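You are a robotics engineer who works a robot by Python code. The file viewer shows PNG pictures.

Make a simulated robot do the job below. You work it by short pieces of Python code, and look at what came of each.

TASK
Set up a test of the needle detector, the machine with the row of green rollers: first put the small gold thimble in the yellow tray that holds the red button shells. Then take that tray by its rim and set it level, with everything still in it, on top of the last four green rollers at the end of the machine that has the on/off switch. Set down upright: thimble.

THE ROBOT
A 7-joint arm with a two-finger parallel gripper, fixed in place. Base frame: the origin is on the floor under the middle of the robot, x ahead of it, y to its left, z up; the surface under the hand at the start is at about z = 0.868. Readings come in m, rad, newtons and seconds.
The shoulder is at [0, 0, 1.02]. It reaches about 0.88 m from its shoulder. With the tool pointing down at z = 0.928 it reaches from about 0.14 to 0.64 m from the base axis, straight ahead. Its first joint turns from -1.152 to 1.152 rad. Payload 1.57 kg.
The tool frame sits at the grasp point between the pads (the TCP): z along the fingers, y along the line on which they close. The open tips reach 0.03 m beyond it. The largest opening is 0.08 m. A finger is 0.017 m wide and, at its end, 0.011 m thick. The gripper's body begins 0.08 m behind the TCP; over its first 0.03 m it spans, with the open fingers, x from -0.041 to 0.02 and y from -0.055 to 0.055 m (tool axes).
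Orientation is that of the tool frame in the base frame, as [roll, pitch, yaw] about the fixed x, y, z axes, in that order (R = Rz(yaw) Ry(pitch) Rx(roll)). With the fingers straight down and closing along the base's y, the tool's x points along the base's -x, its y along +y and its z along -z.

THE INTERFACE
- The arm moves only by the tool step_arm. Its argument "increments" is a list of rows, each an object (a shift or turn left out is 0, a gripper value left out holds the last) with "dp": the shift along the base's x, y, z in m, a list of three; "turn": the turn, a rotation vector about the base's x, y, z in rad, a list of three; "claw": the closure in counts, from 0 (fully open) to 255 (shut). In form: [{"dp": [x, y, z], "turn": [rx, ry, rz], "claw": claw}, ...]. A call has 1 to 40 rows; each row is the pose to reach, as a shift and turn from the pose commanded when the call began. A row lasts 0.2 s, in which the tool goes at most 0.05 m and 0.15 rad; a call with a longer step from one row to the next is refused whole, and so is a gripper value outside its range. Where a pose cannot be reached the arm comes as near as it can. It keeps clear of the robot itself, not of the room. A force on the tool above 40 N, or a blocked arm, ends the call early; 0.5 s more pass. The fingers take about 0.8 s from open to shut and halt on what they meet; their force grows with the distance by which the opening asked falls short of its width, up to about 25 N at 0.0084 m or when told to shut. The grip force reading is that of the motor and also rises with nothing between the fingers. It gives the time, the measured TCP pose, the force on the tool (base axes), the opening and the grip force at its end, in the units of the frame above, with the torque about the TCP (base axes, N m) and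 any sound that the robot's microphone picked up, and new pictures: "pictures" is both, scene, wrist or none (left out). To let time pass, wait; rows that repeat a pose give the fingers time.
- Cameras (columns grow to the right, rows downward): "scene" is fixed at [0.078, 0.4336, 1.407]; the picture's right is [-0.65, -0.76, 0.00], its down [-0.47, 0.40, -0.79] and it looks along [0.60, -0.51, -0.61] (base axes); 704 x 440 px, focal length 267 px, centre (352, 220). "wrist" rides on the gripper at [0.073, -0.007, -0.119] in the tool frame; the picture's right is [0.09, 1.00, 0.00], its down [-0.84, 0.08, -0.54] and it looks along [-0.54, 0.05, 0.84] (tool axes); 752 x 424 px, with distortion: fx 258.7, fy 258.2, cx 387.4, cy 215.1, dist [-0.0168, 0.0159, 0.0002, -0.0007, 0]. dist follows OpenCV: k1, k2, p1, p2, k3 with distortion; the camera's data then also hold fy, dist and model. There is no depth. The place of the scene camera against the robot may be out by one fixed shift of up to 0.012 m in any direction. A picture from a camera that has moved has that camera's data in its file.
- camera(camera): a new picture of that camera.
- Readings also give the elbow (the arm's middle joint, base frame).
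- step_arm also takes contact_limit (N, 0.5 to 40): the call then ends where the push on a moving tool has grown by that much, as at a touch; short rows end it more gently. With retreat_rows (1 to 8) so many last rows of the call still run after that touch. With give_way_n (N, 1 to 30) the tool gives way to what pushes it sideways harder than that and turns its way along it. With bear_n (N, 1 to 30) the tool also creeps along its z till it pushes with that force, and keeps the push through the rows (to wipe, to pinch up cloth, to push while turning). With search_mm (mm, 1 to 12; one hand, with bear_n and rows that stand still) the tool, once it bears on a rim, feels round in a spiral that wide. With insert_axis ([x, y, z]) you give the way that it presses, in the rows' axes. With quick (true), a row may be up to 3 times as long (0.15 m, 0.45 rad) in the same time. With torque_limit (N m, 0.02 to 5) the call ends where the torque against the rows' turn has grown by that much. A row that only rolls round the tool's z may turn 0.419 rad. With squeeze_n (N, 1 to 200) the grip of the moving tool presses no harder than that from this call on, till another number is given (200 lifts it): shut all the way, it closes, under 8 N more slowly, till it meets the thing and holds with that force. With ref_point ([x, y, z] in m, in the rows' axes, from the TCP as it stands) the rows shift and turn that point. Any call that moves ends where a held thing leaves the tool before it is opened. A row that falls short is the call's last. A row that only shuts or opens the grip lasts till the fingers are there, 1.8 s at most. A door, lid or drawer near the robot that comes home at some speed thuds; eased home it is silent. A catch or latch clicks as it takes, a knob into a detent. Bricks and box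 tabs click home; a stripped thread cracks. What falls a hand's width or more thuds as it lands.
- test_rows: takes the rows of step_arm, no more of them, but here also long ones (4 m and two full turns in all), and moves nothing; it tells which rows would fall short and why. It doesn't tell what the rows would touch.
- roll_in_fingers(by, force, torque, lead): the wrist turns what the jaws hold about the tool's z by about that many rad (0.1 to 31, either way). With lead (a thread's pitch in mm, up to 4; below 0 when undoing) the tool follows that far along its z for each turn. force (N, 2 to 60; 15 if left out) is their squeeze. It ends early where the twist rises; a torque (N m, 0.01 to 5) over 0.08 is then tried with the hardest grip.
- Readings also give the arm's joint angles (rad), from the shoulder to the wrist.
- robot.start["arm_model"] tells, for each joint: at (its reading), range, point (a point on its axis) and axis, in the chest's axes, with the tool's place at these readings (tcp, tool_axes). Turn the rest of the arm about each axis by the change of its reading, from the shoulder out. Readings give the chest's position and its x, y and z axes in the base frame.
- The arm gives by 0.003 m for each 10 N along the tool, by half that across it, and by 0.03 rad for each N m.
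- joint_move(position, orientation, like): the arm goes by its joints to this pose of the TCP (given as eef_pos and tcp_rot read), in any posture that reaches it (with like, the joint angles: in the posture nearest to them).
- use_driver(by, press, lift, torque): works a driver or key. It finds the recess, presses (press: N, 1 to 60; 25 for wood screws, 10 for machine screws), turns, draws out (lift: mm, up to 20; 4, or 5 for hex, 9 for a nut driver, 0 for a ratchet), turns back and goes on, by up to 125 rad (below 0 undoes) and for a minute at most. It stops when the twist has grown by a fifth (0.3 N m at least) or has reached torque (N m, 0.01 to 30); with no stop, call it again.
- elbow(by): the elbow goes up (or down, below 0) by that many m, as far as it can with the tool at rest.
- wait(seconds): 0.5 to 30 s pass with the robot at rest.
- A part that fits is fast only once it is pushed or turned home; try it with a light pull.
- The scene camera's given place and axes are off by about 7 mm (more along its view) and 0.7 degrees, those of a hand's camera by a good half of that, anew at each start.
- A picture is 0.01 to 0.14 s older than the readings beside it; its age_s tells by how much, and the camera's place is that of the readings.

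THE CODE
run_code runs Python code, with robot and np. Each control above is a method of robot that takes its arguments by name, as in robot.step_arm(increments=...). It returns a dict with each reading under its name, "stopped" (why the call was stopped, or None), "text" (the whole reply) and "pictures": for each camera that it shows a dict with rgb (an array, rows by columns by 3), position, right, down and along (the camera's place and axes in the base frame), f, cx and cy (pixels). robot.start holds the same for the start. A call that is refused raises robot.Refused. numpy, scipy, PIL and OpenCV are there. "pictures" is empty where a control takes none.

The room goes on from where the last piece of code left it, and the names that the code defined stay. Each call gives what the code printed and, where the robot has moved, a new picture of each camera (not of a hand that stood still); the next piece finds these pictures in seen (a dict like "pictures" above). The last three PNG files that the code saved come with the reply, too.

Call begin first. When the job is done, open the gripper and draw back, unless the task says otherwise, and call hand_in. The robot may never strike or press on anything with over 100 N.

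Request:
begin()

```text
The code runs in /workdir/runs/start0.
t: 0.0
eef_pos: [0.3114, 0.2325, 1.2066]
tcp_rot: [3.14, -0.001, -3.141]
force: [0.5, 0.1, 0.1]
ft_torque: [-0.03, -0.01, -0.02]
grip_width: 0.0798
grip_force: 0.1
joint angles: [-0.639, 0.197, 0.002, 1.292, 0.0, 1.651, 0.639]
elbow: [0.0797, 0.0591, 1.3777]
chest position: [0.0001, -0.0001, 1.0206]
chest axes: [[1.0, -0.0002, 0.0], [0.0002, 1.0, 0.0], [0.0, 0.0, 1.0]]
at 0 s; pictures: scene, wrist
```

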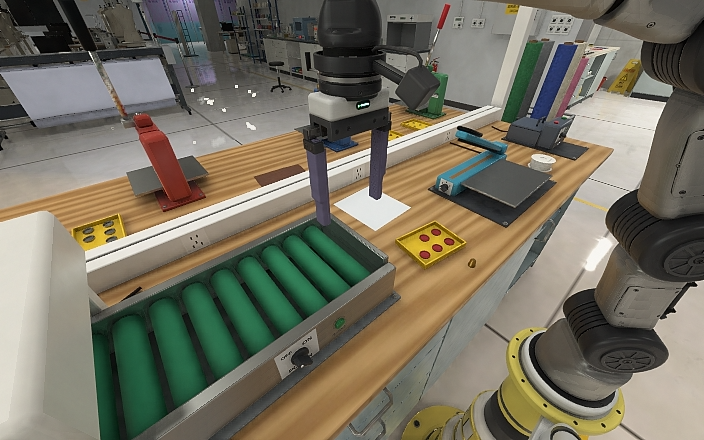

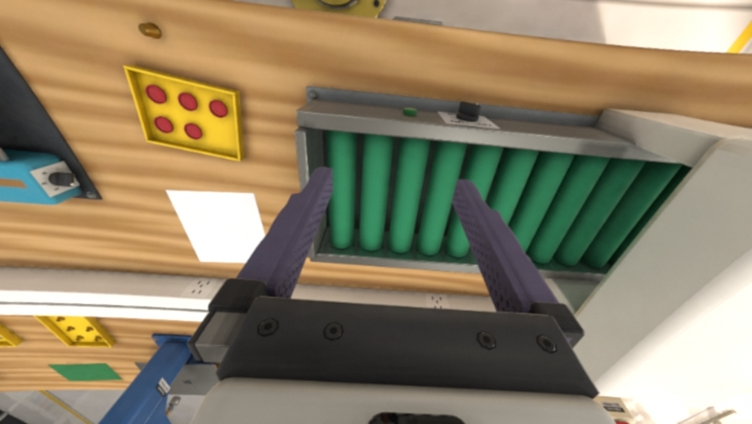

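```python
import numpy as np, cv2, json
from PIL import Image
s=robot.start
for k,v in s.items():
    if k!='pictures': print(k, v)
for n,p in s['pictures'].items():
    print(n,{k:(v if k!='rgb' else v.shape) for k,v in p.items()})
def save(img,name,scale=2,box=None):
    if box is not None:
        x0,y0,x1,y1=box; img=img[y0:y1,x0:x1]
    Image.fromarray(img).resize((int(img.shape[1]*scale),int(img.shape[0]*scale)),Image.BICUBIC).save(name)
save(s['pictures']['scene']['rgb'],'a.png',2)
save(s['pictures']['wrist']['rgb'],'b.png',2)
save(s['pictures']['scene']['rgb'],'c.png',8,(385,205,505,285))
```

```text
stopped None
text t: 0.0
eef_pos: [0.3114, 0.2325, 1.2066]
tcp_rot: [3.14, -0.001, -3.141]
force: [0.5, 0.1, 0.1]
ft_torque: [-0.03, -0.01, -0.02]
grip_width: 0.0798
grip_force: 0.1
joint angles: [-0.639, 0.197, 0.002, 1.292, 0.0, 1.651, 0.639]
elbow: [0.0797, 0.0591, 1.3777]
chest position: [0.0001, -0.0001, 1.0206]
chest axes: [[1.0, -0.0002, 0.0], [0.0002, 1.0, 0.0], [0.0, 0.0, 1.0]]
t 0.0
eef_pos [0.3114, 0.2325, 1.2066]
tcp_rot [3.14, -0.001, -3.141]
force [0.5, 0.1, 0.1]
ft_torque [-0.03, -0.01, -0.02]
grip_width 0.0798
grip_force 0.1
joint angles [-0.639, 0.197, 0.002, 1.292, 0.0, 1.651, 0.639]
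elbow [0.0797, 0.0591, 1.3777]
chest position [0.0001, -0.0001, 1.0206]
chest axes [[1.0, -0.0002, 0.0], [0.0002, 1.0, 0.0], [0.0, 0.0, 1.0]]
arm_model {'at': [-0.63931, 0.19722, 0.00175, 1.29207, 0.0, 1.65038, 0.63966], 'range': [[-1.11701, 1.11701], [-1.46608, 2.05949], [-0.45379, 1.65806], [0.03491, 2.56563], [-2.86234, 2.86234], [-2.00713, 2.00713], [-3.00197, 3.00197]], 'point': [[0.0, 0.0, -0.118], [0.0, 0.0, 0.0], [0.0291, 0.0216, 0.1812], [0.0809, 0.0602, 0.3567], [0.1534, 0.1141, 0.3927], [0.3114, 0.2316, 0.4084], [0.3114, 0.2316, 0.3424]], 'axis': [[0.0, 0.0, -1.0], [-0.5967, 0.8025, 0.0], [-0.5967, 0.8025, 0.0], [-0.5967, 0.8025, 0.0], [0.7999, 0.5948, 0.0796], [-0.5967, 0.8025, 0.0], [0.0001, 0.0, -1.0]], 'slides': [False, False, False, False, False, False, False], 'tcp': [0.3114, 0.2316, 0.1874], 'tool_axes': [[-1.0, 0.0002, -0.0001], [0.0002, 1.0, 0.0], [0.0001, 0.0, -1.0]]}
scene {'position': array([0.078 , 0.4336, 1.407 ]), 'right': array([-0.6485, -0.7612,  0.    ]), 'down': array([-0.4679,  0.3986, -0.7888]), 'along': array([ 0.6004, -0.5115, -0.6147]), 'f': 267.2, 'cx': 352.0, 'cy': 220.0, 'age_s': 0.034, 'rgb': (440, 704, 3)}
wrist {'position': array([0.2371, 0.2238, 1.3266]), 'right': array([-0.0914,  0.9958,  0.0011]), 'down': array([0.8361, 0.0761, 0.5434]), 'along': array([ 0.541 ,  0.0505, -0.8395]), 'f': 258.7, 'cx': 387.4, 'cy': 215.1, 'fy': 258.2, 'dist': array([-0.0168,  0.0159,  0.0002, -0.0007,  0.    ]), 'model': 'radial', 'age_s': 0.039, 'rgb': (424, 752, 3)}
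at 0 s; pictures: a.png, b.png, c.png
```

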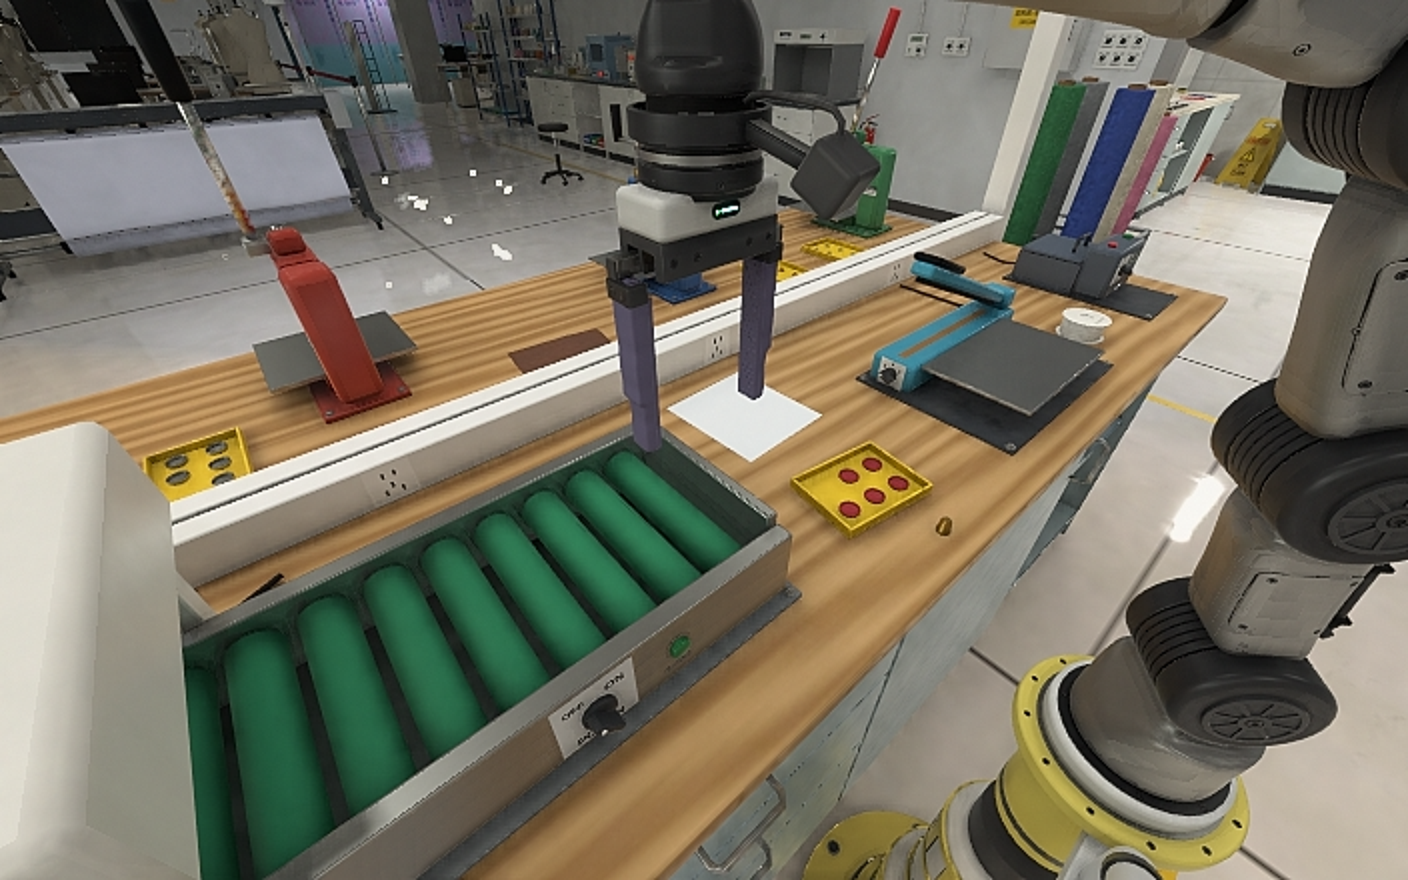

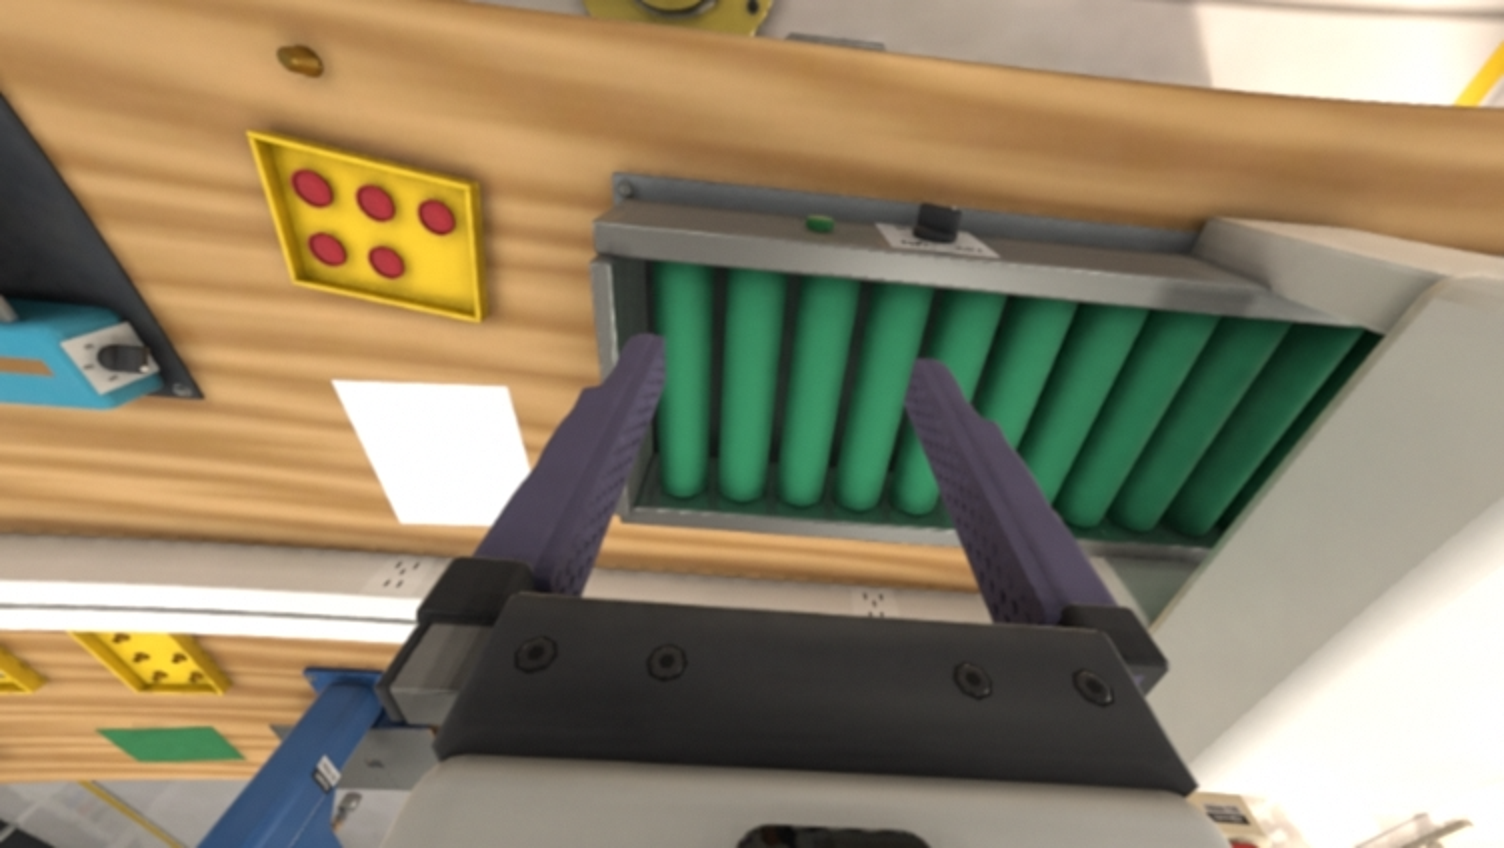

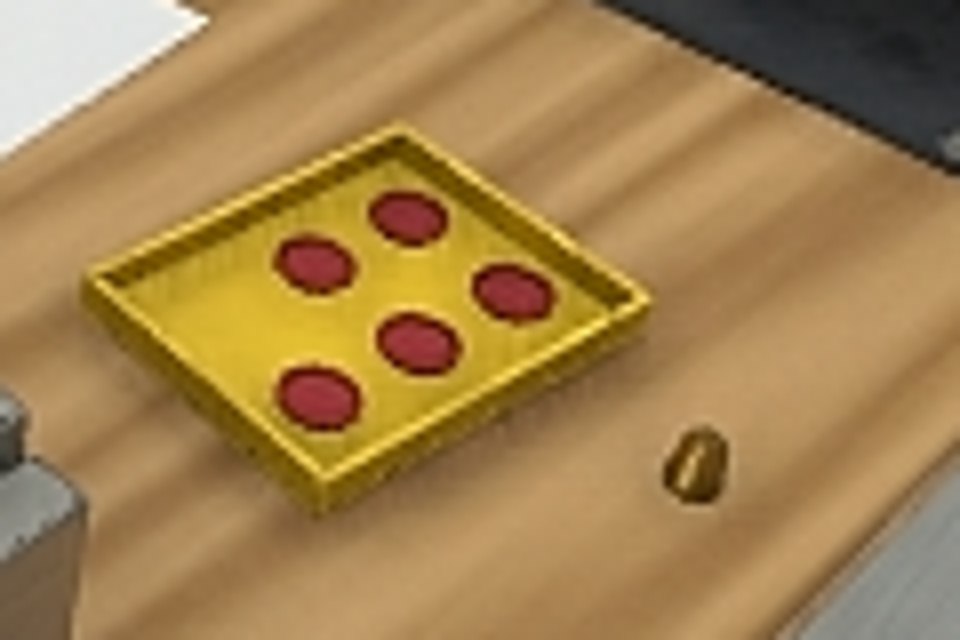

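```python
from scipy.spatial.transform import Rotation as Rot
def ray(p,u,v):
    if 'dist' in p:
        K=np.array([[p['f'],0,p['cx']],[0,p.get('fy',p['f']),p['cy']],[0,0,1]])
        x,y=cv2.undistortPoints(np.array([[[u,v]]],float),K,np.array(p['dist'],float)).ravel()
    else:
        x=(u-p['cx'])/p['f']; y=(v-p['cy'])/p['f']
    d=x*np.array(p['right'])+y*np.array(p['down'])+np.array(p['along'])
    return np.array(p['position'],float),d/np.linalg.norm(d)
def onz(p,u,v,z):
    o,d=ray(p,u,v); return o+d*(z-o[2])/d[2]
def proj(p,X):
    X=np.atleast_2d(X)-np.array(p['position'])
    c=np.stack([X@np.array(p['right']),X@np.array(p['down']),X@np.array(p['along'])],1)
    x=c[:,0]/c[:,2]; y=c[:,1]/c[:,2]
    if 'dist' in p:
        k1,k2,p1,p2,k3=p['dist']; r2=x*x+y*y; f=1+k1*r2+k2*r2*r2+k3*r2**3
        x,y=x*f+2*p1*x*y+p2*(r2+2*x*x), y*f+p1*(r2+2*y*y)+2*p2*x*y
    return np.stack([p['cx']+p['f']*x,p['cy']+p.get('fy',p['f'])*y],1)
def tri(obs):
    A=np.zeros((3,3)); b=np.zeros(3); rs=[]
    for p,u,v in obs:
        o,d=ray(p,u,v); M=np.eye(3)-np.outer(d,d); A+=M; b+=M@o; rs.append((o,M))
    X=np.linalg.solve(A,b)
    return X,[round(float(np.linalg.norm(M@(X-o))),4) for o,M in rs]
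np.set_printoptions(precision=4,suppress=True)
S0=s['pictures']['scene']; W0=s['pictures']['wrist']
pairs={'thimble':((472,263),(150,30.5)),
'tray near-right(-y)':((466.3,242.2),(124,65.5)),
'tray near +y':((425.3,264.8),(239,91.5)),
'tray far +y':((395.6,239.8),(240,159.5)),
'tray far -y':((435,220.6),(147,141.5)),
'paper1':((411,207.3),(166,190)),
'paper2':((375.8,230.3),(254,193)),
'plate corner':((400.5,297),(307,86.5)),
'rail corner':((395,266),(297.5,111)),
'lamp':((339.5,323),(410,112))}
for k,(a,b) in pairs.items():
    print(k,*tri([(S0,*a),(W0,*b)]))
```

```text
thimble [ 0.243  -0.1024  0.8961] [0.0072, 0.0072]
tray near-right(-y) [ 0.287  -0.1397  0.9151] [0.0073, 0.0073]
tray near +y [0.3029 0.0171 0.9265] [0.0051, 0.0051]
tray far +y [ 0.411  -0.0035  0.9209] [0.0011, 0.0011]
tray far -y [ 0.3861 -0.1338  0.9346] [0.0055, 0.0055]
paper1 [ 0.4663 -0.1271  0.9421] [0.0029, 0.0029]
paper2 [0.4738 0.0081 0.9203] [0.0, 0.0]
plate corner [0.2952 0.1041 0.8858] [0.0025, 0.0025]
rail corner [0.3112 0.1184 0.9876] [0.0012, 0.0012]
lamp [0.3127 0.2648 0.9268] [0.0007, 0.0007]
at 0 s; pictures: none, as the robot has not moved
```

```python
cur=dict(s)
def Rof(r): return Rot.from_euler('xyz',r['tcp_rot'])
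R0=Rot.from_matrix(np.array([[-1,0,0],[0,1,0],[0,0,-1.]]))
def Ryaw(a): return Rot.from_rotvec([0,0,a])*R0
shots=[]
def show(r):
    print({k:r.get(k) for k in ['t','eef_pos','tcp_rot','force','ft_torque','grip_width','grip_force','stopped']})
def rows_to(pos=None,R=None,step=0.03,astep=0.1,claw=None,hold=0,ease=False):
    p0=np.array(cur['eef_pos']); Rc=Rof(cur)
    dp=np.zeros(3) if pos is None else np.array(pos,float)-p0
    rv=np.zeros(3) if R is None else (R*Rc.inv()).as_rotvec()
    n=max(1,int(np.ceil(max(np.linalg.norm(dp)/step,np.linalg.norm(rv)/astep)*(1.57 if ease else 1))))
    rows=[]
    for i in range(1,n+1):
        f=i/n
        if ease: f=0.5-0.5*np.cos(np.pi*f)
        row={'dp':(dp*f).tolist(),'turn':(rv*f).tolist()}
        if claw is not None: row['claw']=claw
        rows.append(row)
    rows+= [dict(rows[-1]) for _ in range(hold)]
    return rows
def go(pos=None,R=None,step=0.03,astep=0.1,claw=None,hold=0,ease=False,verbose=True,**kw):
    global cur
    r=robot.step_arm(increments=rows_to(pos,R,step,astep,claw,hold,ease),**kw)
    cur=r
    if verbose: show(r)
    if r['stopped']: print('STOPPED',r['text'])
    return r
def snap(cam='wrist'):
    r=robot.camera(camera=cam)
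    p=r['pictures'][cam]
    p=dict(p); p['tcp']=np.array(cur['eef_pos']); p['rot']=np.array(cur['tcp_rot']); p['cam']=cam
    shots.append(p)
    return p
W0=dict(W0); W0['tcp']=np.array(s['eef_pos']); W0['rot']=np.array(s['tcp_rot']); W0['cam']='wrist'; shots.append(W0)
print(robot.test_rows(increments=rows_to([0.30,-0.06,1.12],R0))['text'])
go([0.31,0.08,1.16],R0); p=snap(); save(p['rgb'],'a.png',2)
go([0.30,-0.06,1.12],R0); p=snap(); save(p['rgb'],'b.png',2)
print(cur['text'])
```

```text
every row is in reach
{'t': 1.7, 'eef_pos': [0.31, 0.078, 1.1606], 'tcp_rot': [3.139, -0.001, -3.141], 'force': [-0.4, -0.1, 0.8], 'ft_torque': [0.01, 0.0, 0.03], 'grip_width': 0.0798, 'grip_force': 0.0, 'stopped': None}
{'t': 3.2, 'eef_pos': [0.3011, -0.0598, 1.1196], 'tcp_rot': [-3.137, 0.001, 3.141], 'force': [0.2, 0.0, -0.4], 'ft_torque': [-0.02, -0.01, -0.01], 'grip_width': 0.0798, 'grip_force': 0.1, 'stopped': None}
t: 3.2
eef_pos: [0.3011, -0.0598, 1.1196]
tcp_rot: [-3.137, 0.001, 3.141]
force: [0.2, 0.0, -0.4]
ft_torque: [-0.02, -0.01, -0.01]
grip_width: 0.0798
grip_force: 0.1
joint angles: [0.192, -0.119, 0.176, 1.77, -0.003, 1.312, -0.192]
elbow: [0.0178, -0.002, 1.3846]
joints allow a turn about the tool's z of: [3.142, -2.793]
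chest position: [0.0001, -0.0001, 1.0206]
chest axes: [[1.0, 0.0, 0.0], [0.0, 1.0, 0.0], [0.0, 0.0, 1.0]]
at 3 s; pictures: scene, wrist, a.png, b.png
```

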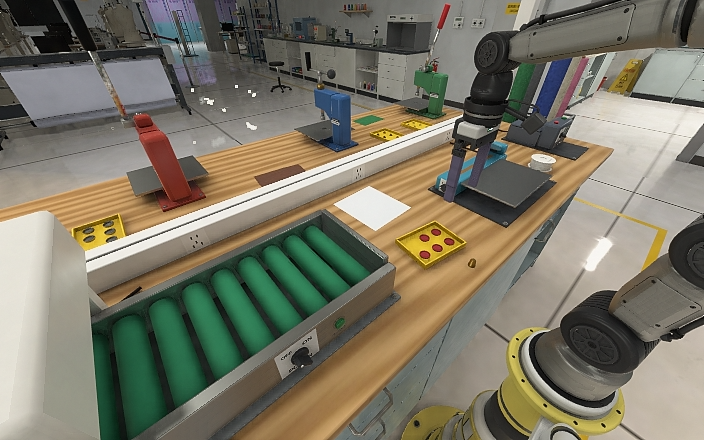

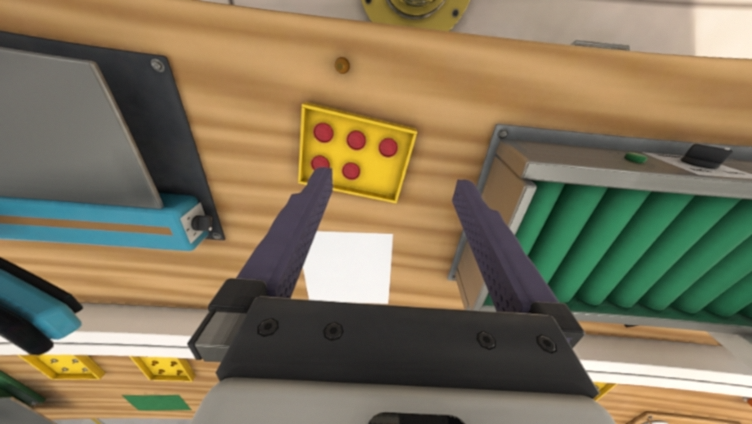

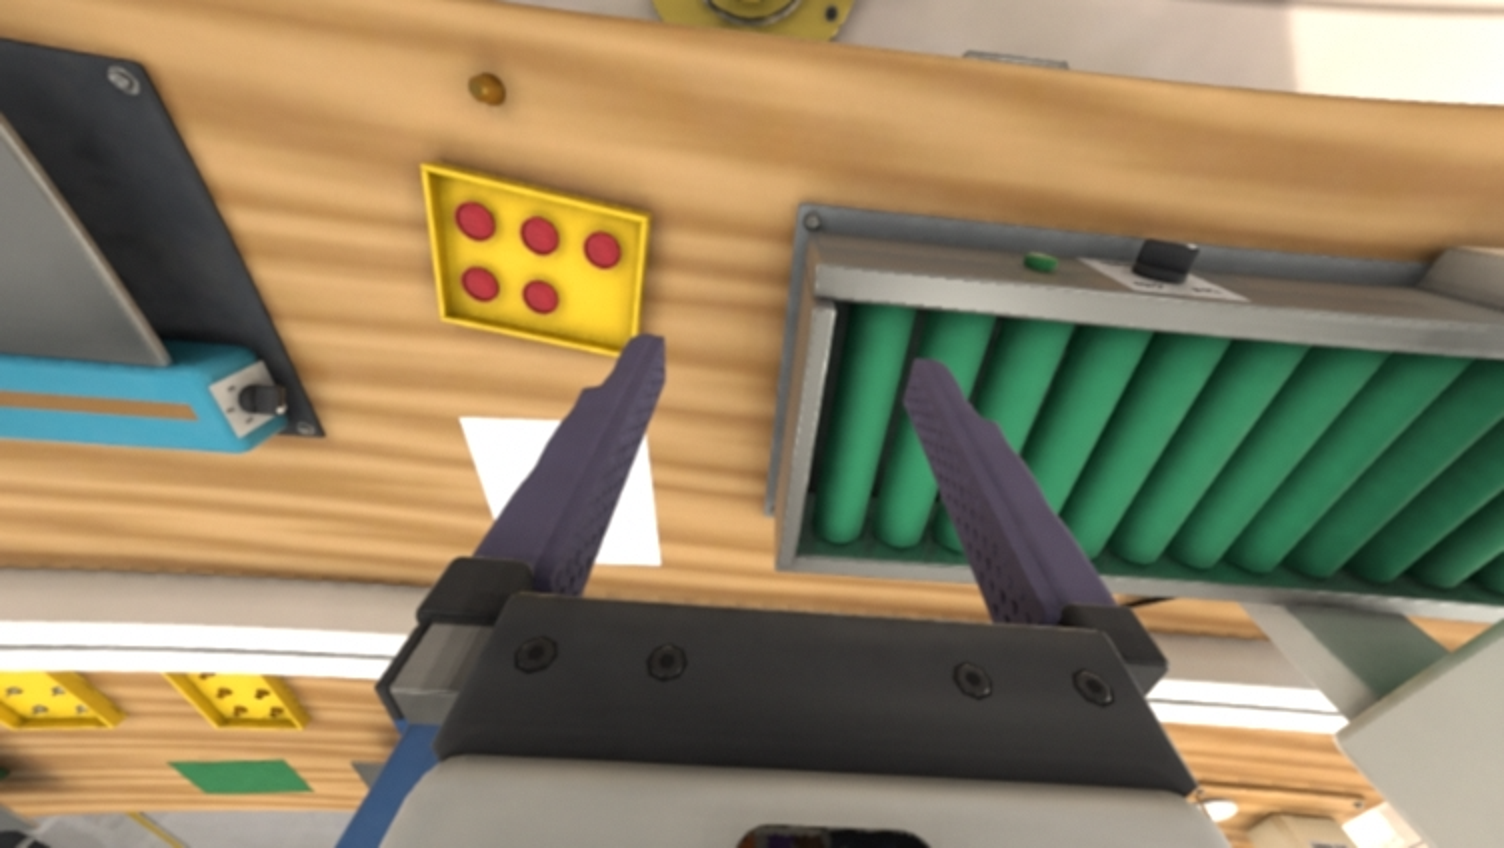

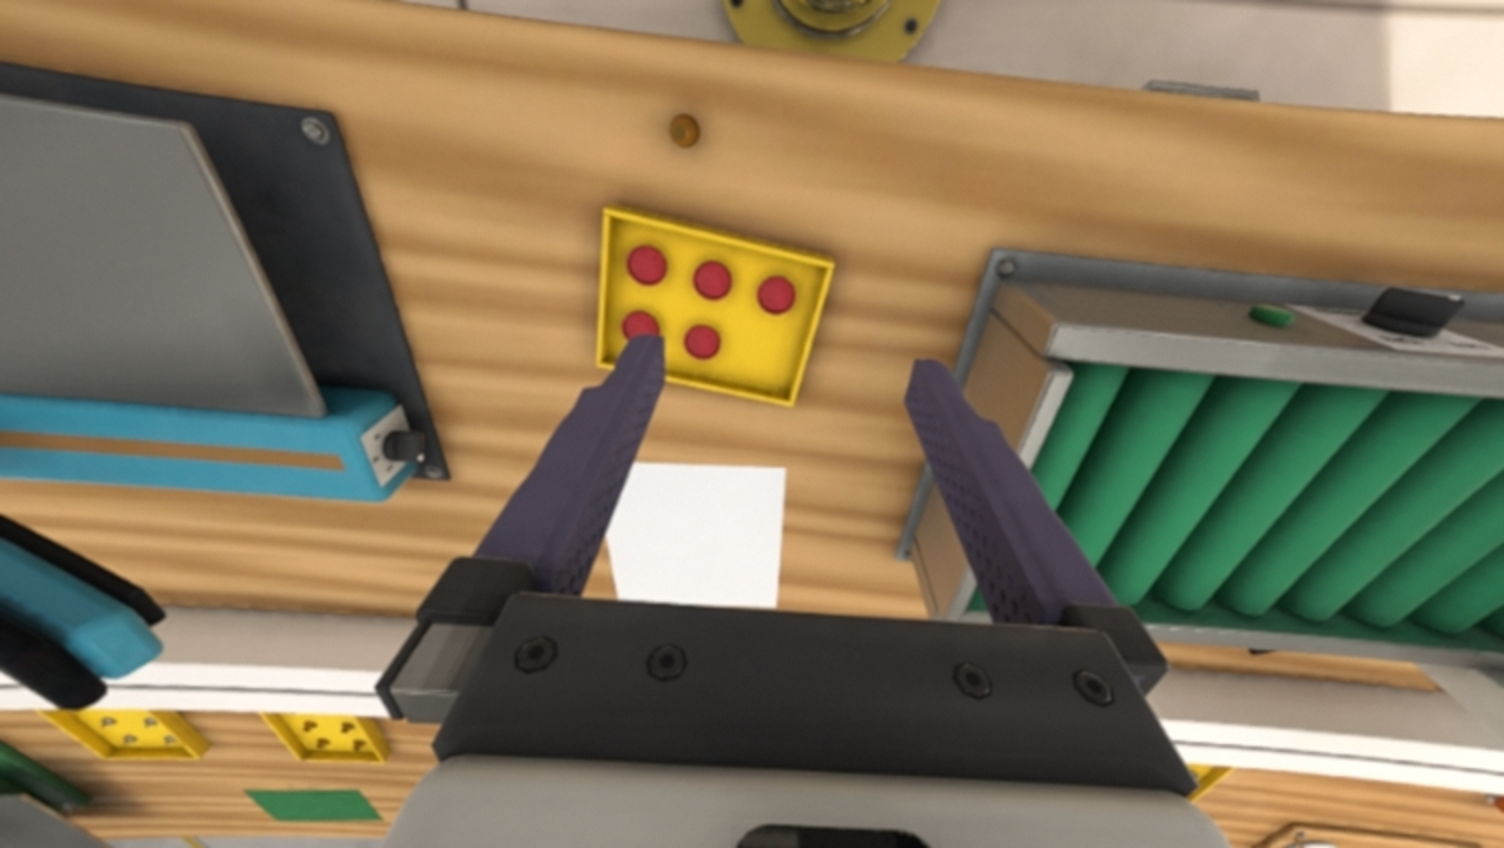

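```python
def reds(p,minA=30):
    im=p['rgb'].astype(int)
    m=((im[...,0]>110)&(im[...,1]<im[...,0]*0.48)&(im[...,2]<im[...,0]*0.6)&(im[...,2]>im[...,1]*0.7)).astype(np.uint8)
    n,lab,st,ce=cv2.connectedComponentsWithStats(m)
    return [(round(ce[i][0],2),round(ce[i][1],2),int(st[i,4])) for i in range(1,n) if st[i,4]>minA]
for p in shots: print(p['position'],reds(p))
print(reds(S0,10))
h=lambda u,v:(u/2-0.25,v/2-0.25)
feat={'thimble':[(300,61),(487,89),(684,131)],
'tn-':[(248,131),(422,164),(604,208)],
'tn+':[(479,183),(651,214),(834,261)],
'tf-':[(293,283),(441,320),(597,366)],
'paper+':[(508,386),None,(786,468)],
'plate':[(614,173),(801,203),(993,248)],
'bolt':[(625,189),(812,221),(1006,267)],
'rail':[(595,222),(817,265),(1055,325)],
'sealer':[(203,398),(325,436),(450,479)]}
for k,v in feat.items():
    print(k,*tri([(shots[i],*h(*q)) for i,q in enumerate(v) if q]))
```

```text
[0.2371 0.2238 1.3266] [(np.float64(155.58), np.float64(93.57), 204), (np.float64(187.49), np.float64(101.04), 184), (np.float64(217.98), np.float64(108.13), 169), (np.float64(163.13), np.float64(124.21), 163), (np.float64(192.93), np.float64(130.81), 144)]
[0.2354 0.0701 1.279 ] [(np.float64(237.14), np.float64(110.05), 224), (np.float64(269.54), np.float64(117.41), 201), (np.float64(300.8), np.float64(124.53), 192), (np.float64(239.53), np.float64(141.57), 175), (np.float64(269.88), np.float64(148.12), 161)]
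[ 0.2259 -0.0647  1.2388] [(np.float64(323.03), np.float64(132.1), 236), (np.float64(355.81), np.float64(139.66), 216), (np.float64(387.78), np.float64(146.94), 209), (np.float64(319.39), np.float64(162.39), 140), (np.float64(350.63), np.float64(170.55), 172)]
[(np.float64(443.29), np.float64(14.59), 95), (np.float64(141.49), np.float64(117.24), 51), (np.float64(162.18), np.float64(158.24), 1438), (np.float64(196.75), np.float64(194.25), 32), (np.float64(161.5), np.float64(203.43), 14), (np.float64(435.65), np.float64(231.52), 23), (np.float64(424.0), np.float64(237.5), 26), (np.float64(448.59), np.float64(241.07), 29), (np.float64(436.94), np.float64(247.65), 31), (np.float64(424.47), np.float64(254.37), 38)]
thimble [ 0.2481 -0.1224  0.8609] [0.0004, 0.0009, 0.0006]
tn- [ 0.2976 -0.1752  0.8666] [0.0003, 0.0008, 0.0008]
tn+ [ 0.3191 -0.0152  0.8572] [0.0013, 0.002, 0.0022]
tf- [ 0.4149 -0.1899  0.8693] [0.0007, 0.0012, 0.0012]
paper+ [ 0.5146 -0.0295  0.8512] [0.0011, 0.0011]
plate [0.3006 0.0972 0.8569] [0.0003, 0.0011, 0.0009]
bolt [0.311  0.107  0.8646] [0.0006, 0.0013, 0.0011]
rail [0.3207 0.1065 0.9512] [0.0013, 0.0016, 0.0015]
sealer [ 0.5563 -0.3459  0.8524] [0.0005, 0.0013, 0.0015]
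at 3 s; pictures: none, as the robot has not moved
```

```python
poses=[([0.33,-0.10,1.05],0.0),([0.35,-0.06,1.06],0.8),([0.36,-0.05,1.07],1.5),([0.35,-0.10,1.08],0.0),([0.35,-0.14,1.06],-0.8),([0.36,-0.15,1.07],-1.5)]
ims=[]
for P,a in poses:
    t=robot.test_rows(increments=rows_to(P,Ryaw(a)))['text']
    if 'every row' not in t: print(t); continue
    go(P,Ryaw(a),hold=2); p=snap(); ims.append(p['rgb']); print(len(shots)-1,[(float(a),float(b),c) for a,b,c in reds(p)])
Image.fromarray(np.vstack([np.hstack(ims[i:i+2]) for i in (0,2,4)])).save('a.png')
```

```text
{'t': 4.5, 'eef_pos': [0.3282, -0.0986, 1.0502], 'tcp_rot': [3.139, 0.002, -3.141], 'force': [0.7, -0.5, 1.0], 'ft_torque': [-0.01, -0.02, -0.01], 'grip_width': 0.0798, 'grip_force': 0.2, 'stopped': None}
3 [(342.12, 126.78, 401), (382.59, 136.1, 367), (421.38, 145.17, 347), (337.37, 165.75, 279), (374.11, 174.01, 280)]
{'t': 6.6, 'eef_pos': [0.3497, -0.0599, 1.0608], 'tcp_rot': [-3.141, -0.004, -2.34], 'force': [-0.4, -0.1, 0.3], 'ft_torque': [0.02, 0.01, -0.01], 'grip_width': 0.0798, 'grip_force': 0.0, 'stopped': None}
4 [(346.06, 40.13, 567), (308.57, 68.71, 476), (371.22, 84.95, 433), (335.19, 109.31, 375), (392.9, 123.02, 351)]
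{'t': 8.5, 'eef_pos': [0.3595, -0.052, 1.0698], 'tcp_rot': [-3.141, 0.003, -1.641], 'force': [0.3, -0.2, -0.2], 'ft_torque': [-0.01, -0.03, -0.03], 'grip_width': 0.0798, 'grip_force': 0.0, 'stopped': None}
5 [(370.49, 8.75, 440), (419.01, 14.77, 572), (364.89, 59.93, 471), (409.63, 68.07, 461), (401.47, 112.98, 350), (17.0, 308.52, 170), (57.92, 334.76, 38)]
{'t': 12.2, 'eef_pos': [0.3513, -0.0988, 1.0795], 'tcp_rot': [-3.141, 0.001, 3.14], 'force': [0.3, 0.8, -0.3], 'ft_torque': [0.0, -0.01, 0.01], 'grip_width': 0.0798, 'grip_force': 0.0, 'stopped': None}
6 [(346.09, 102.36, 379), (384.87, 111.72, 345), (422.2, 120.81, 331), (340.8, 141.97, 291), (376.68, 150.2, 265)]
{'t': 14.3, 'eef_pos': [0.3503, -0.1389, 1.0603], 'tcp_rot': [3.14, -0.002, 2.338], 'force': [-0.2, 0.0, -0.3], 'ft_torque': [0.04, 0.03, -0.01], 'grip_width': 0.0798, 'grip_force': 0.1, 'stopped': None}
7 [(446.57, 74.0, 518), (408.43, 100.01, 428), (373.7, 123.48, 376), (429.12, 136.85, 342), (395.9, 157.15, 295)]
{'t': 16.3, 'eef_pos': [0.3601, -0.1513, 1.0702], 'tcp_rot': [-3.141, -0.003, 1.638], 'force': [0.7, 0.7, -0.6], 'ft_torque': [-0.03, -0.05, 0.02], 'grip_width': 0.0798, 'grip_force': 0.1, 'stopped': None}
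8 [(396.39, 30.7, 614), (383.15, 80.52, 455), (424.61, 94.61, 416), (372.11, 122.47, 358), (410.54, 134.41, 320)]
at 16 s; pictures: scene, wrist, a.png
```

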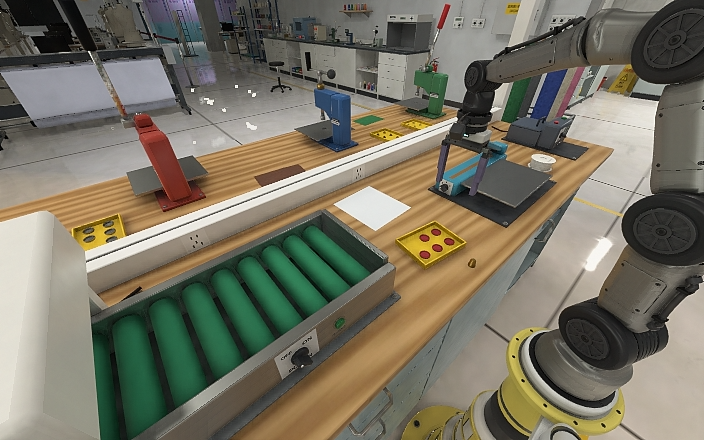

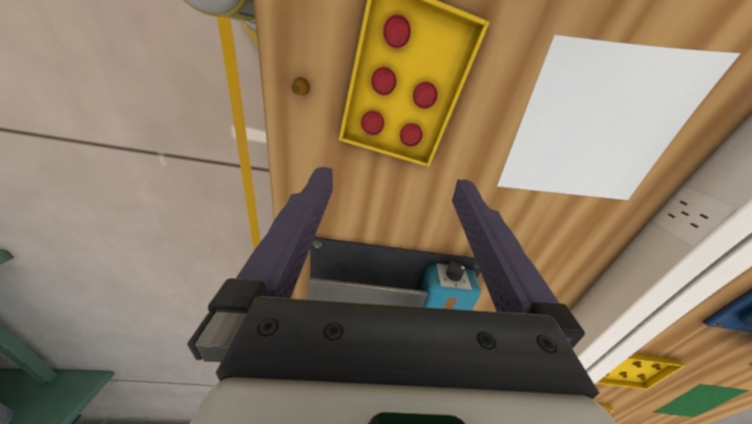

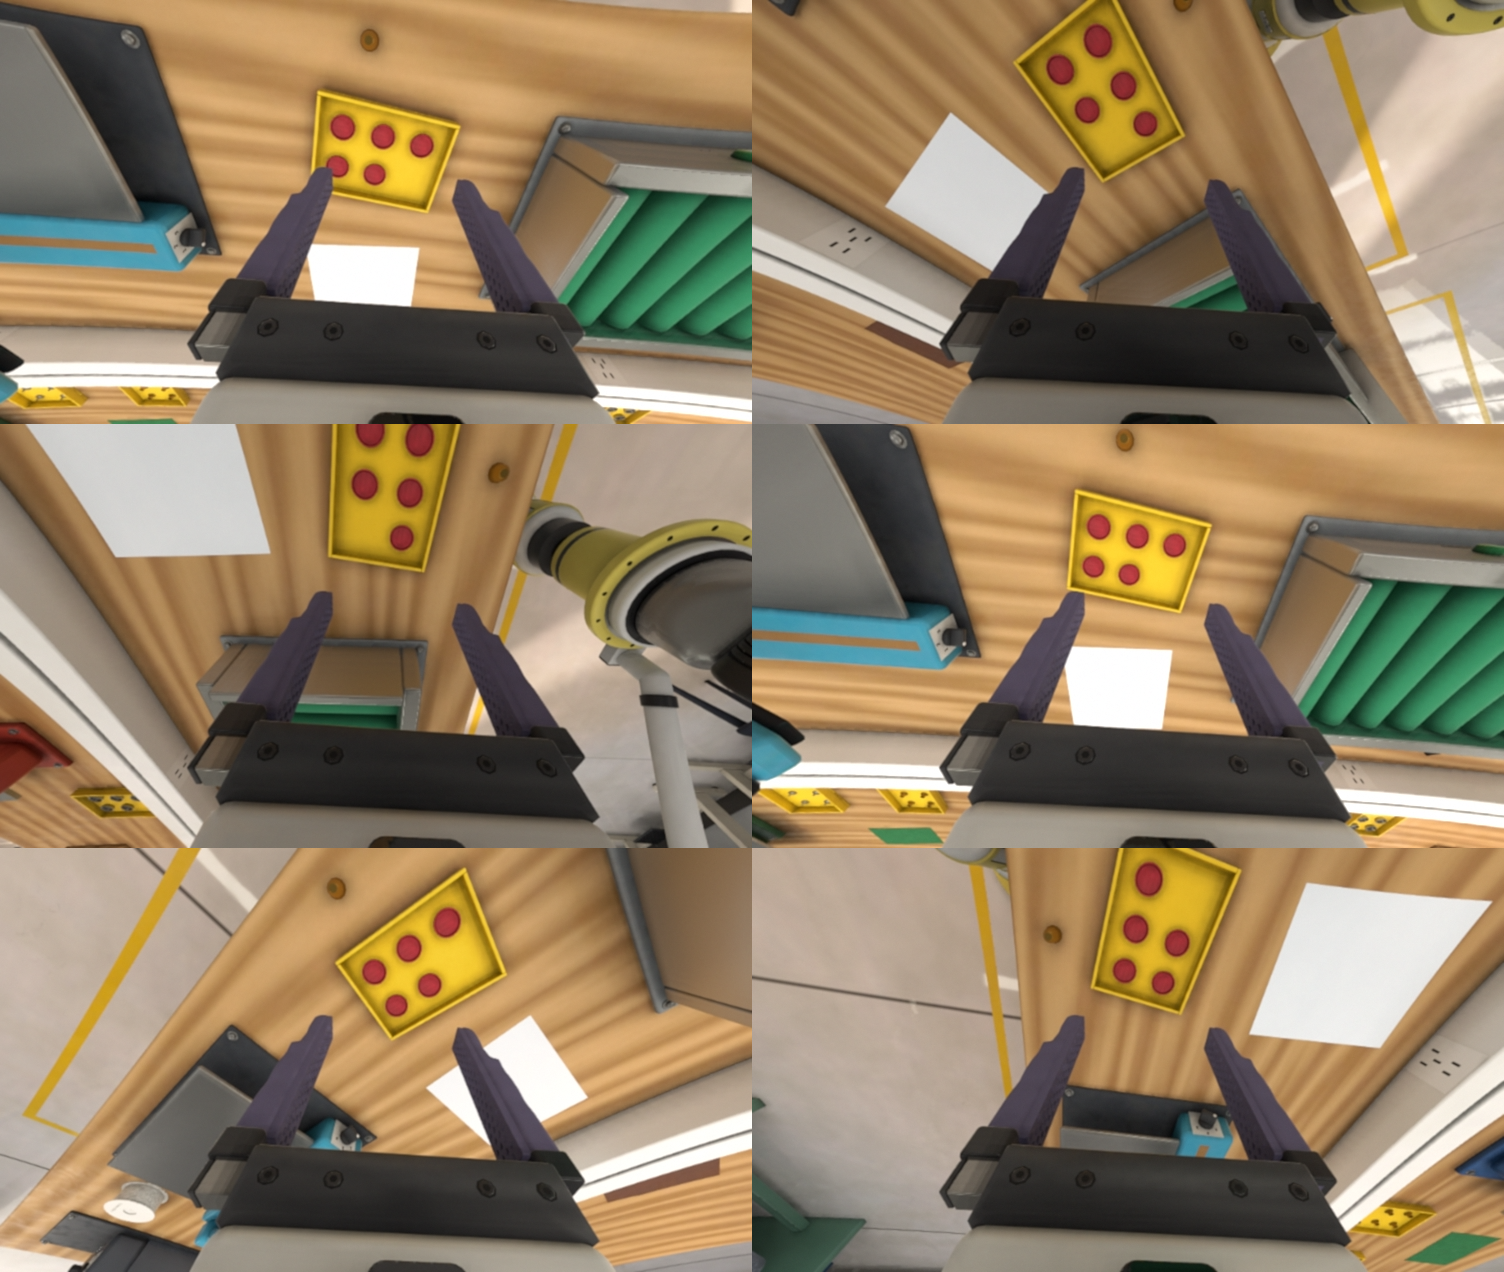

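```python
from scipy.optimize import least_squares
obs={
'A':{0:(155.58,93.57),1:(237.14,110.05),2:(323.03,132.1),3:(342.12,126.78),4:(346.06,40.13),6:(346.09,102.36),7:(373.7,123.48),8:(372.11,122.47)},
'B':{0:(187.49,101.04),1:(269.54,117.41),2:(355.81,139.66),3:(382.59,136.1),4:(371.22,84.95),5:(409.63,68.07),6:(384.87,111.72),7:(408.43,100.01),8:(383.15,80.52)},
'C':{0:(217.98,108.13),1:(300.8,124.53),2:(387.78,146.94),3:(421.38,145.17),4:(392.9,123.02),5:(401.47,112.98),6:(422.2,120.81),7:(446.57,74.0),8:(396.39,30.7)},
'D':{0:(163.13,124.21),1:(239.53,141.57),4:(308.57,68.71),6:(340.8,141.97),7:(395.9,157.15),8:(410.54,134.41)},
'E':{0:(192.93,130.81),1:(269.88,148.12),2:(350.63,170.55),3:(374.11,174.01),4:(335.19,109.31),5:(364.89,59.93),6:(376.68,150.2),7:(429.12,136.85),8:(424.61,94.61)}}
def corr(p,c):
    q=dict(p); M=np.stack([p['right'],p['down'],p['along']],1)
    q['position']=np.array(p['position'])+M@c[:3]
    M2=M@Rot.from_rotvec(c[3:6]).as_matrix()
    q['right'],q['down'],q['along']=M2[:,0],M2[:,1],M2[:,2]
    return q
def ba(obs):
    names=list(obs)
    X0=np.concatenate([tri([(shots[i],*uv) for i,uv in obs[n].items()])[0] for n in names])
    def f(x):
        c=x[:6]; X=x[6:].reshape(-1,3); res=[]
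        for j,n in enumerate(names):
            for i,uv in obs[n].items():
                res+=list((proj(corr(shots[i],c),X[j])[0]-uv)/0.4)
        res+=list(c[:3]/0.004)+list(c[3:]/0.007)
        return np.array(res)
    r=least_squares(f,np.concatenate([np.zeros(6),X0]),loss='soft_l1')
    cov=np.linalg.inv(r.jac.T@r.jac); sd=np.sqrt(np.diag(cov))
    print('c',r.x[:6],sd[:6],'rms px',np.sqrt(np.mean(r.fun[:-6]**2))*0.4)
    for j,n in enumerate(names): print(n,X0[3*j:3*j+3],r.x[6+3*j:9+3*j],sd[6+3*j:9+3*j])
    return r.x[:6],dict(zip(names,r.x[6:].reshape(-1,3))),r
C,PX,rr=ba(obs)
print(np.round(rr.fun*0.4,1))
```

```text
c [-0.0058  0.0007 -0.0002  0.0051  0.0042 -0.0041] [0.0009 0.0025 0.0035 0.0046 0.0027 0.002 ] rms px 0.40718201195528014
A [ 0.3368 -0.153   0.8548] [ 0.3356 -0.1563  0.857 ] [0.0003 0.0004 0.0044]
B [ 0.3423 -0.1045  0.8575] [ 0.342  -0.108   0.8574] [0.0003 0.0003 0.0043]
C [ 0.3489 -0.0565  0.8576] [ 0.3483 -0.0599  0.8579] [0.0003 0.0003 0.0043]
D [ 0.3872 -0.1609  0.8538] [ 0.3857 -0.1632  0.8562] [0.0005 0.0005 0.0046]
E [ 0.3922 -0.1113  0.8576] [ 0.3922 -0.1145  0.857 ] [0.0004 0.0003 0.0044]
[-0.2 -0.3  0.3  0.6 -0.9 -0.4 -0.4  0.1 -0.2  0.4  0.9  0.  -0.4 -0.3
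  0.  -0.1 -0.1 -0.2  0.4  0.8 -0.7 -0.3 -0.4  0.3  0.1  0.3  0.3 -0.5
  0.8  0.1 -0.3 -0.4  0.3 -0.1  0.  -0.2  0.5  0.8 -0.6 -0.3 -0.3  0.4
  0.3  0.5  0.4 -0.5  0.7  0.1 -0.4 -0.4  0.2  0.2 -0.1 -0.2  0.3  0.7
 -0.5  0.1  0.6 -0.1 -0.5 -0.2 -0.1  0.1 -0.1 -0.1  0.5  0.8 -0.6 -0.2
 -0.3  0.3  0.   0.5  0.2 -0.7  0.8 -0.  -0.2 -0.4  0.1 -0.1 -0.6  0.1
 -0.   0.3  0.2 -0.2]
at 16 s; pictures: none, as the robot has not moved
```

```python
go([0.31,-0.12,1.04],R0,hold=1)
t=robot.test_rows(increments=rows_to([0.246,-0.126,0.89],R0))['text']; print(t)
go([0.24,-0.125,0.97],R0,hold=2); p=snap(); save(p['rgb'],'a.png',2)
print(len(shots)-1,[(float(a),float(b),c) for a,b,c in reds(p)])
go([0.235,-0.09,0.94],R0,hold=2); p=snap(); save(p['rgb'],'b.png',2)
print(len(shots)-1,[(float(a),float(b),c) for a,b,c in reds(p)])
print(cur['text'])
```

```text
{'t': 19.9, 'eef_pos': [0.3097, -0.1207, 1.0402], 'tcp_rot': [3.141, 0.003, -3.135], 'force': [0.3, 0.3, -0.1], 'ft_torque': [-0.02, 0.0, 0.0], 'grip_width': 0.0798, 'grip_force': 0.1, 'stopped': None}
every row is in reach
{'t': 21.2, 'eef_pos': [0.2399, -0.1259, 0.9703], 'tcp_rot': [3.141, 0.003, -3.141], 'force': [0.4, 0.2, 1.5], 'ft_torque': [0.02, -0.01, -0.01], 'grip_width': 0.0798, 'grip_force': 0.1, 'stopped': None}
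9 [(355.63, 230.75, 358), (398.3, 238.58, 331), (439.16, 246.22, 315), (349.05, 263.46, 270), (388.16, 269.98, 247)]
{'t': 22.3, 'eef_pos': [0.2348, -0.0915, 0.9386], 'tcp_rot': [3.141, 0.003, 3.14], 'force': [0.6, -0.2, -0.4], 'ft_torque': [-0.04, -0.03, 0.03], 'grip_width': 0.0798, 'grip_force': 0.1, 'stopped': None}
10 [(319.19, 250.4, 349), (364.72, 258.11, 379), (409.77, 266.01, 348), (313.82, 283.47, 303), (356.64, 290.12, 275)]
t: 22.3
eef_pos: [0.2348, -0.0915, 0.9386]
tcp_rot: [3.141, 0.003, 3.14]
force: [0.6, -0.2, -0.4]
mean force: [-0.24, 0.64, -0.28]
ft_torque: [-0.04, -0.03, 0.03]
grip_width: 0.0798
grip_force: 0.1
joint angles: [0.365, -0.176, 0.466, 2.18, 0.0, 0.67, -0.365]
elbow: [0.0483, -0.0181, 1.3725]
joints allow a turn about the tool's z of: [3.316, -2.618]
chest position: [0.0001, -0.0001, 1.0206]
chest axes: [[1.0, 0.0, 0.0], [0.0, 1.0, 0.0], [0.0, 0.0, 1.0]]
at 22 s; pictures: scene, wrist, a.png, b.png
```

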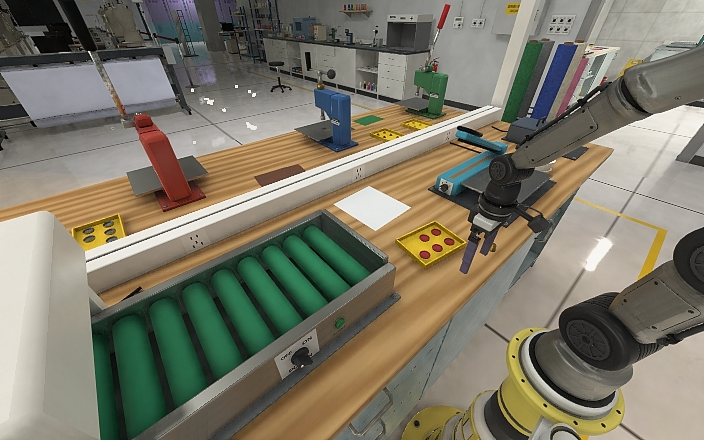

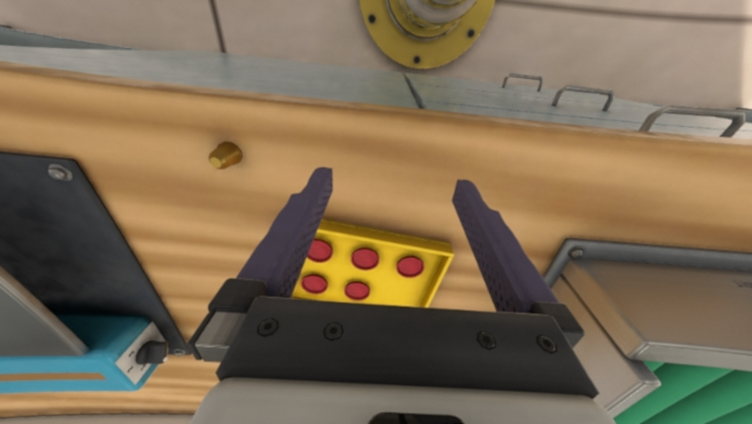

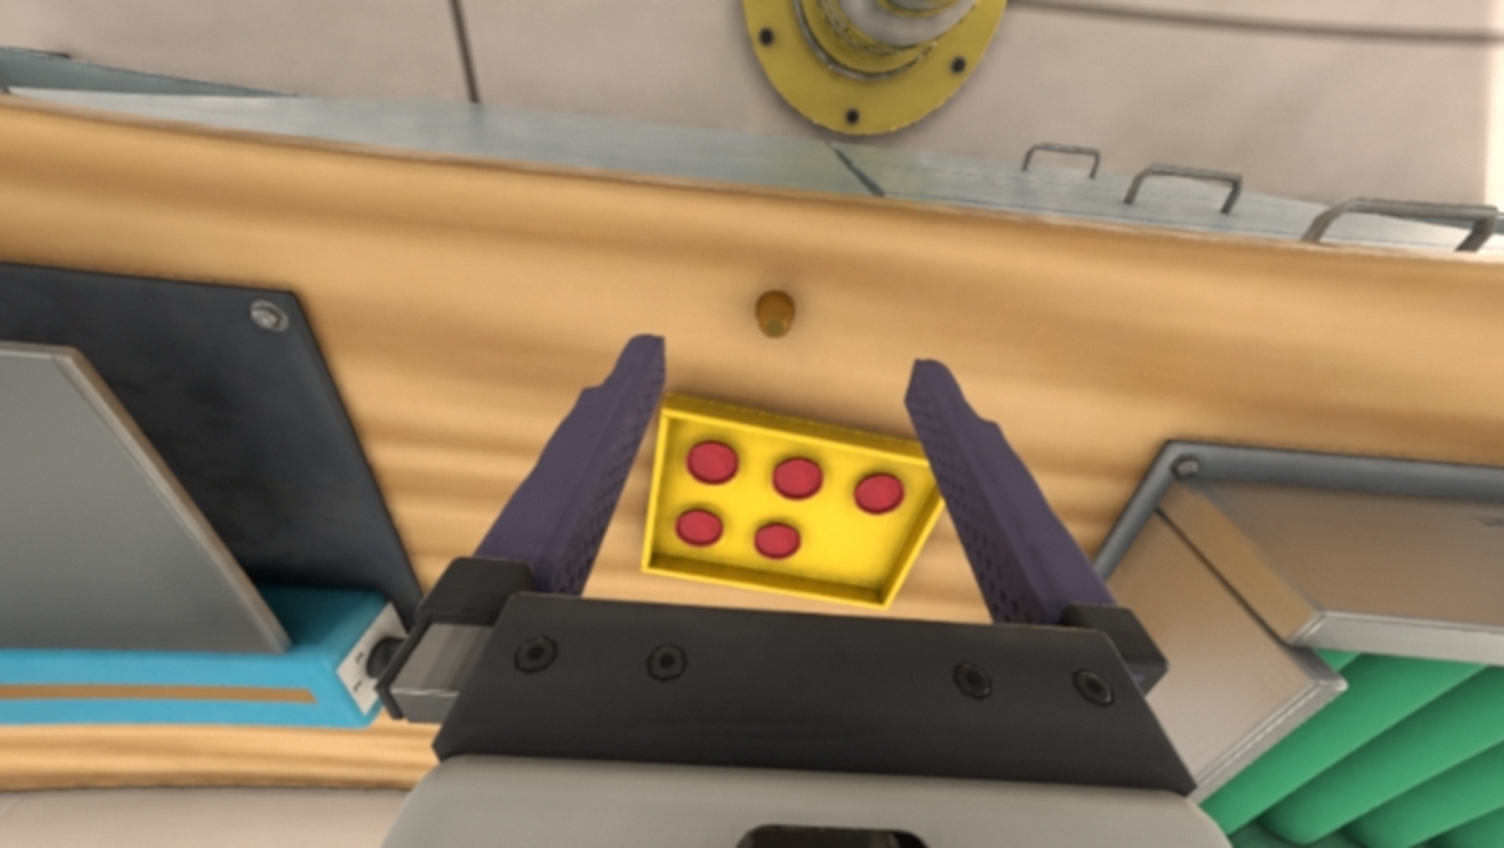

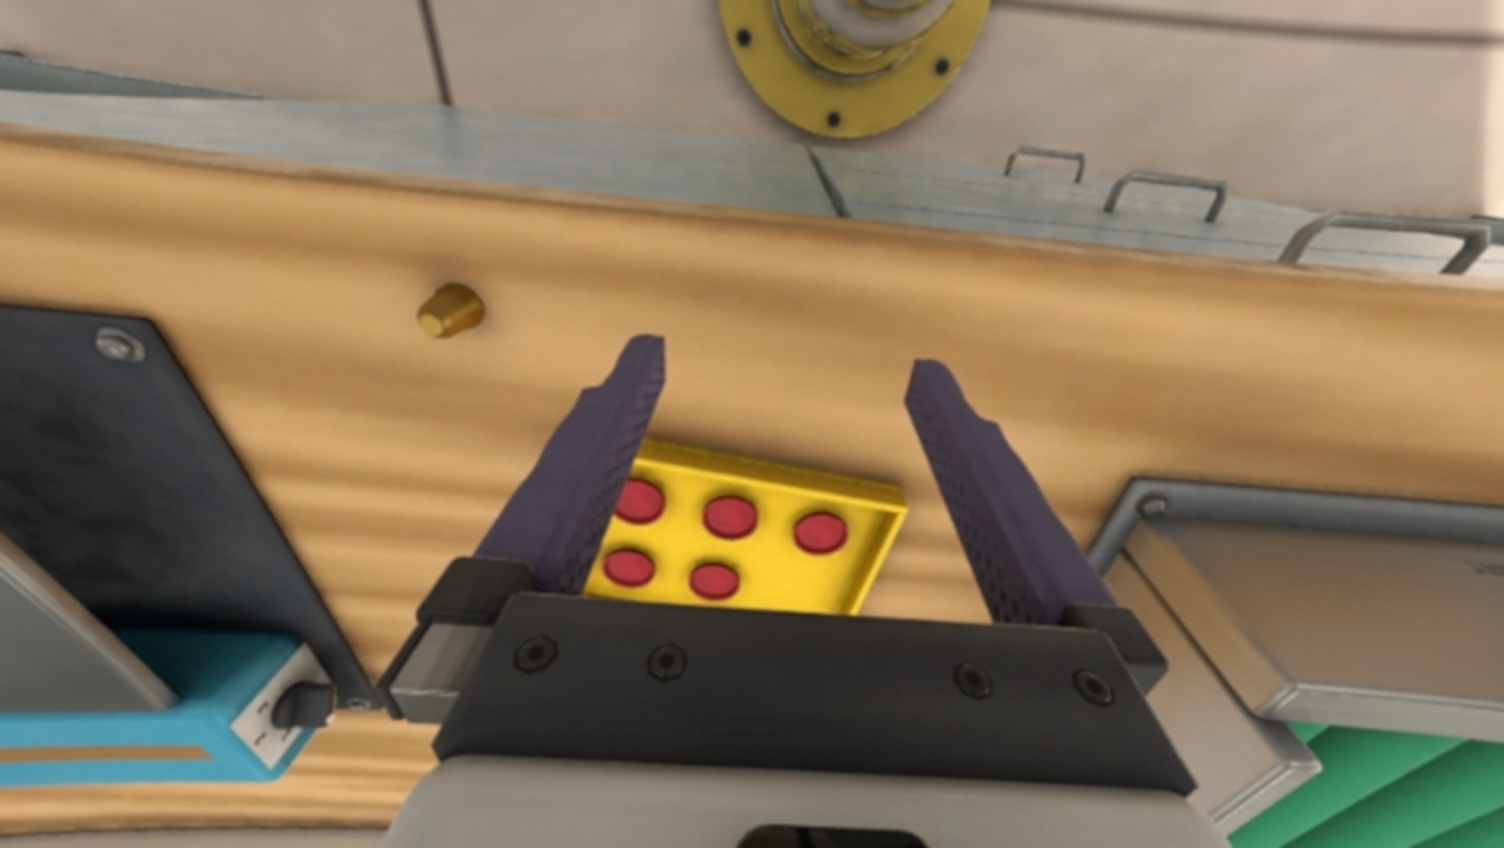

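```python
p9,p10=shots[9],shots[10]
print('before',onz(corr(p9,C),387.3,155,0.853),'after',onz(corr(p10,C),230,153,0.853))
r=robot.wait(seconds=2); cur=r; print(r['text'])
p=snap(); q=snap('scene')
Image.fromarray(np.hstack([cv2.resize(p9['rgb'][126:186,357:417],None,fx=8,fy=8,interpolation=cv2.INTER_CUBIC),cv2.resize(p10['rgb'][125:185,195:255],None,fx=8,fy=8,interpolation=cv2.INTER_CUBIC),cv2.resize(p['rgb'][125:185,195:255],None,fx=8,fy=8,interpolation=cv2.INTER_CUBIC)])).save('a.png')
save(q['rgb'],'b.png',6,(385,185,565,305))
```

```text
before [ 0.2499 -0.1287  0.853 ] after [ 0.2447 -0.2248  0.853 ]
t: 24.3
eef_pos: [0.2347, -0.0914, 0.9386]
tcp_rot: [3.141, 0.003, 3.14]
force: [-0.1, -0.8, -0.1]
mean force: [-0.01, 0.23, 0.08]
ft_torque: [0.02, 0.0, 0.0]
grip_width: 0.0798
grip_force: 0.0
joint angles: [0.367, -0.176, 0.466, 2.18, 0.0, 0.67, -0.365]
elbow: [0.0483, -0.0181, 1.3725]
chest position: [0.0001, -0.0001, 1.0206]
chest axes: [[1.0, 0.0, 0.0], [0.0, 1.0, 0.0], [0.0, 0.0, 1.0]]
at 24 s; pictures: scene, wrist, a.png, b.png
```

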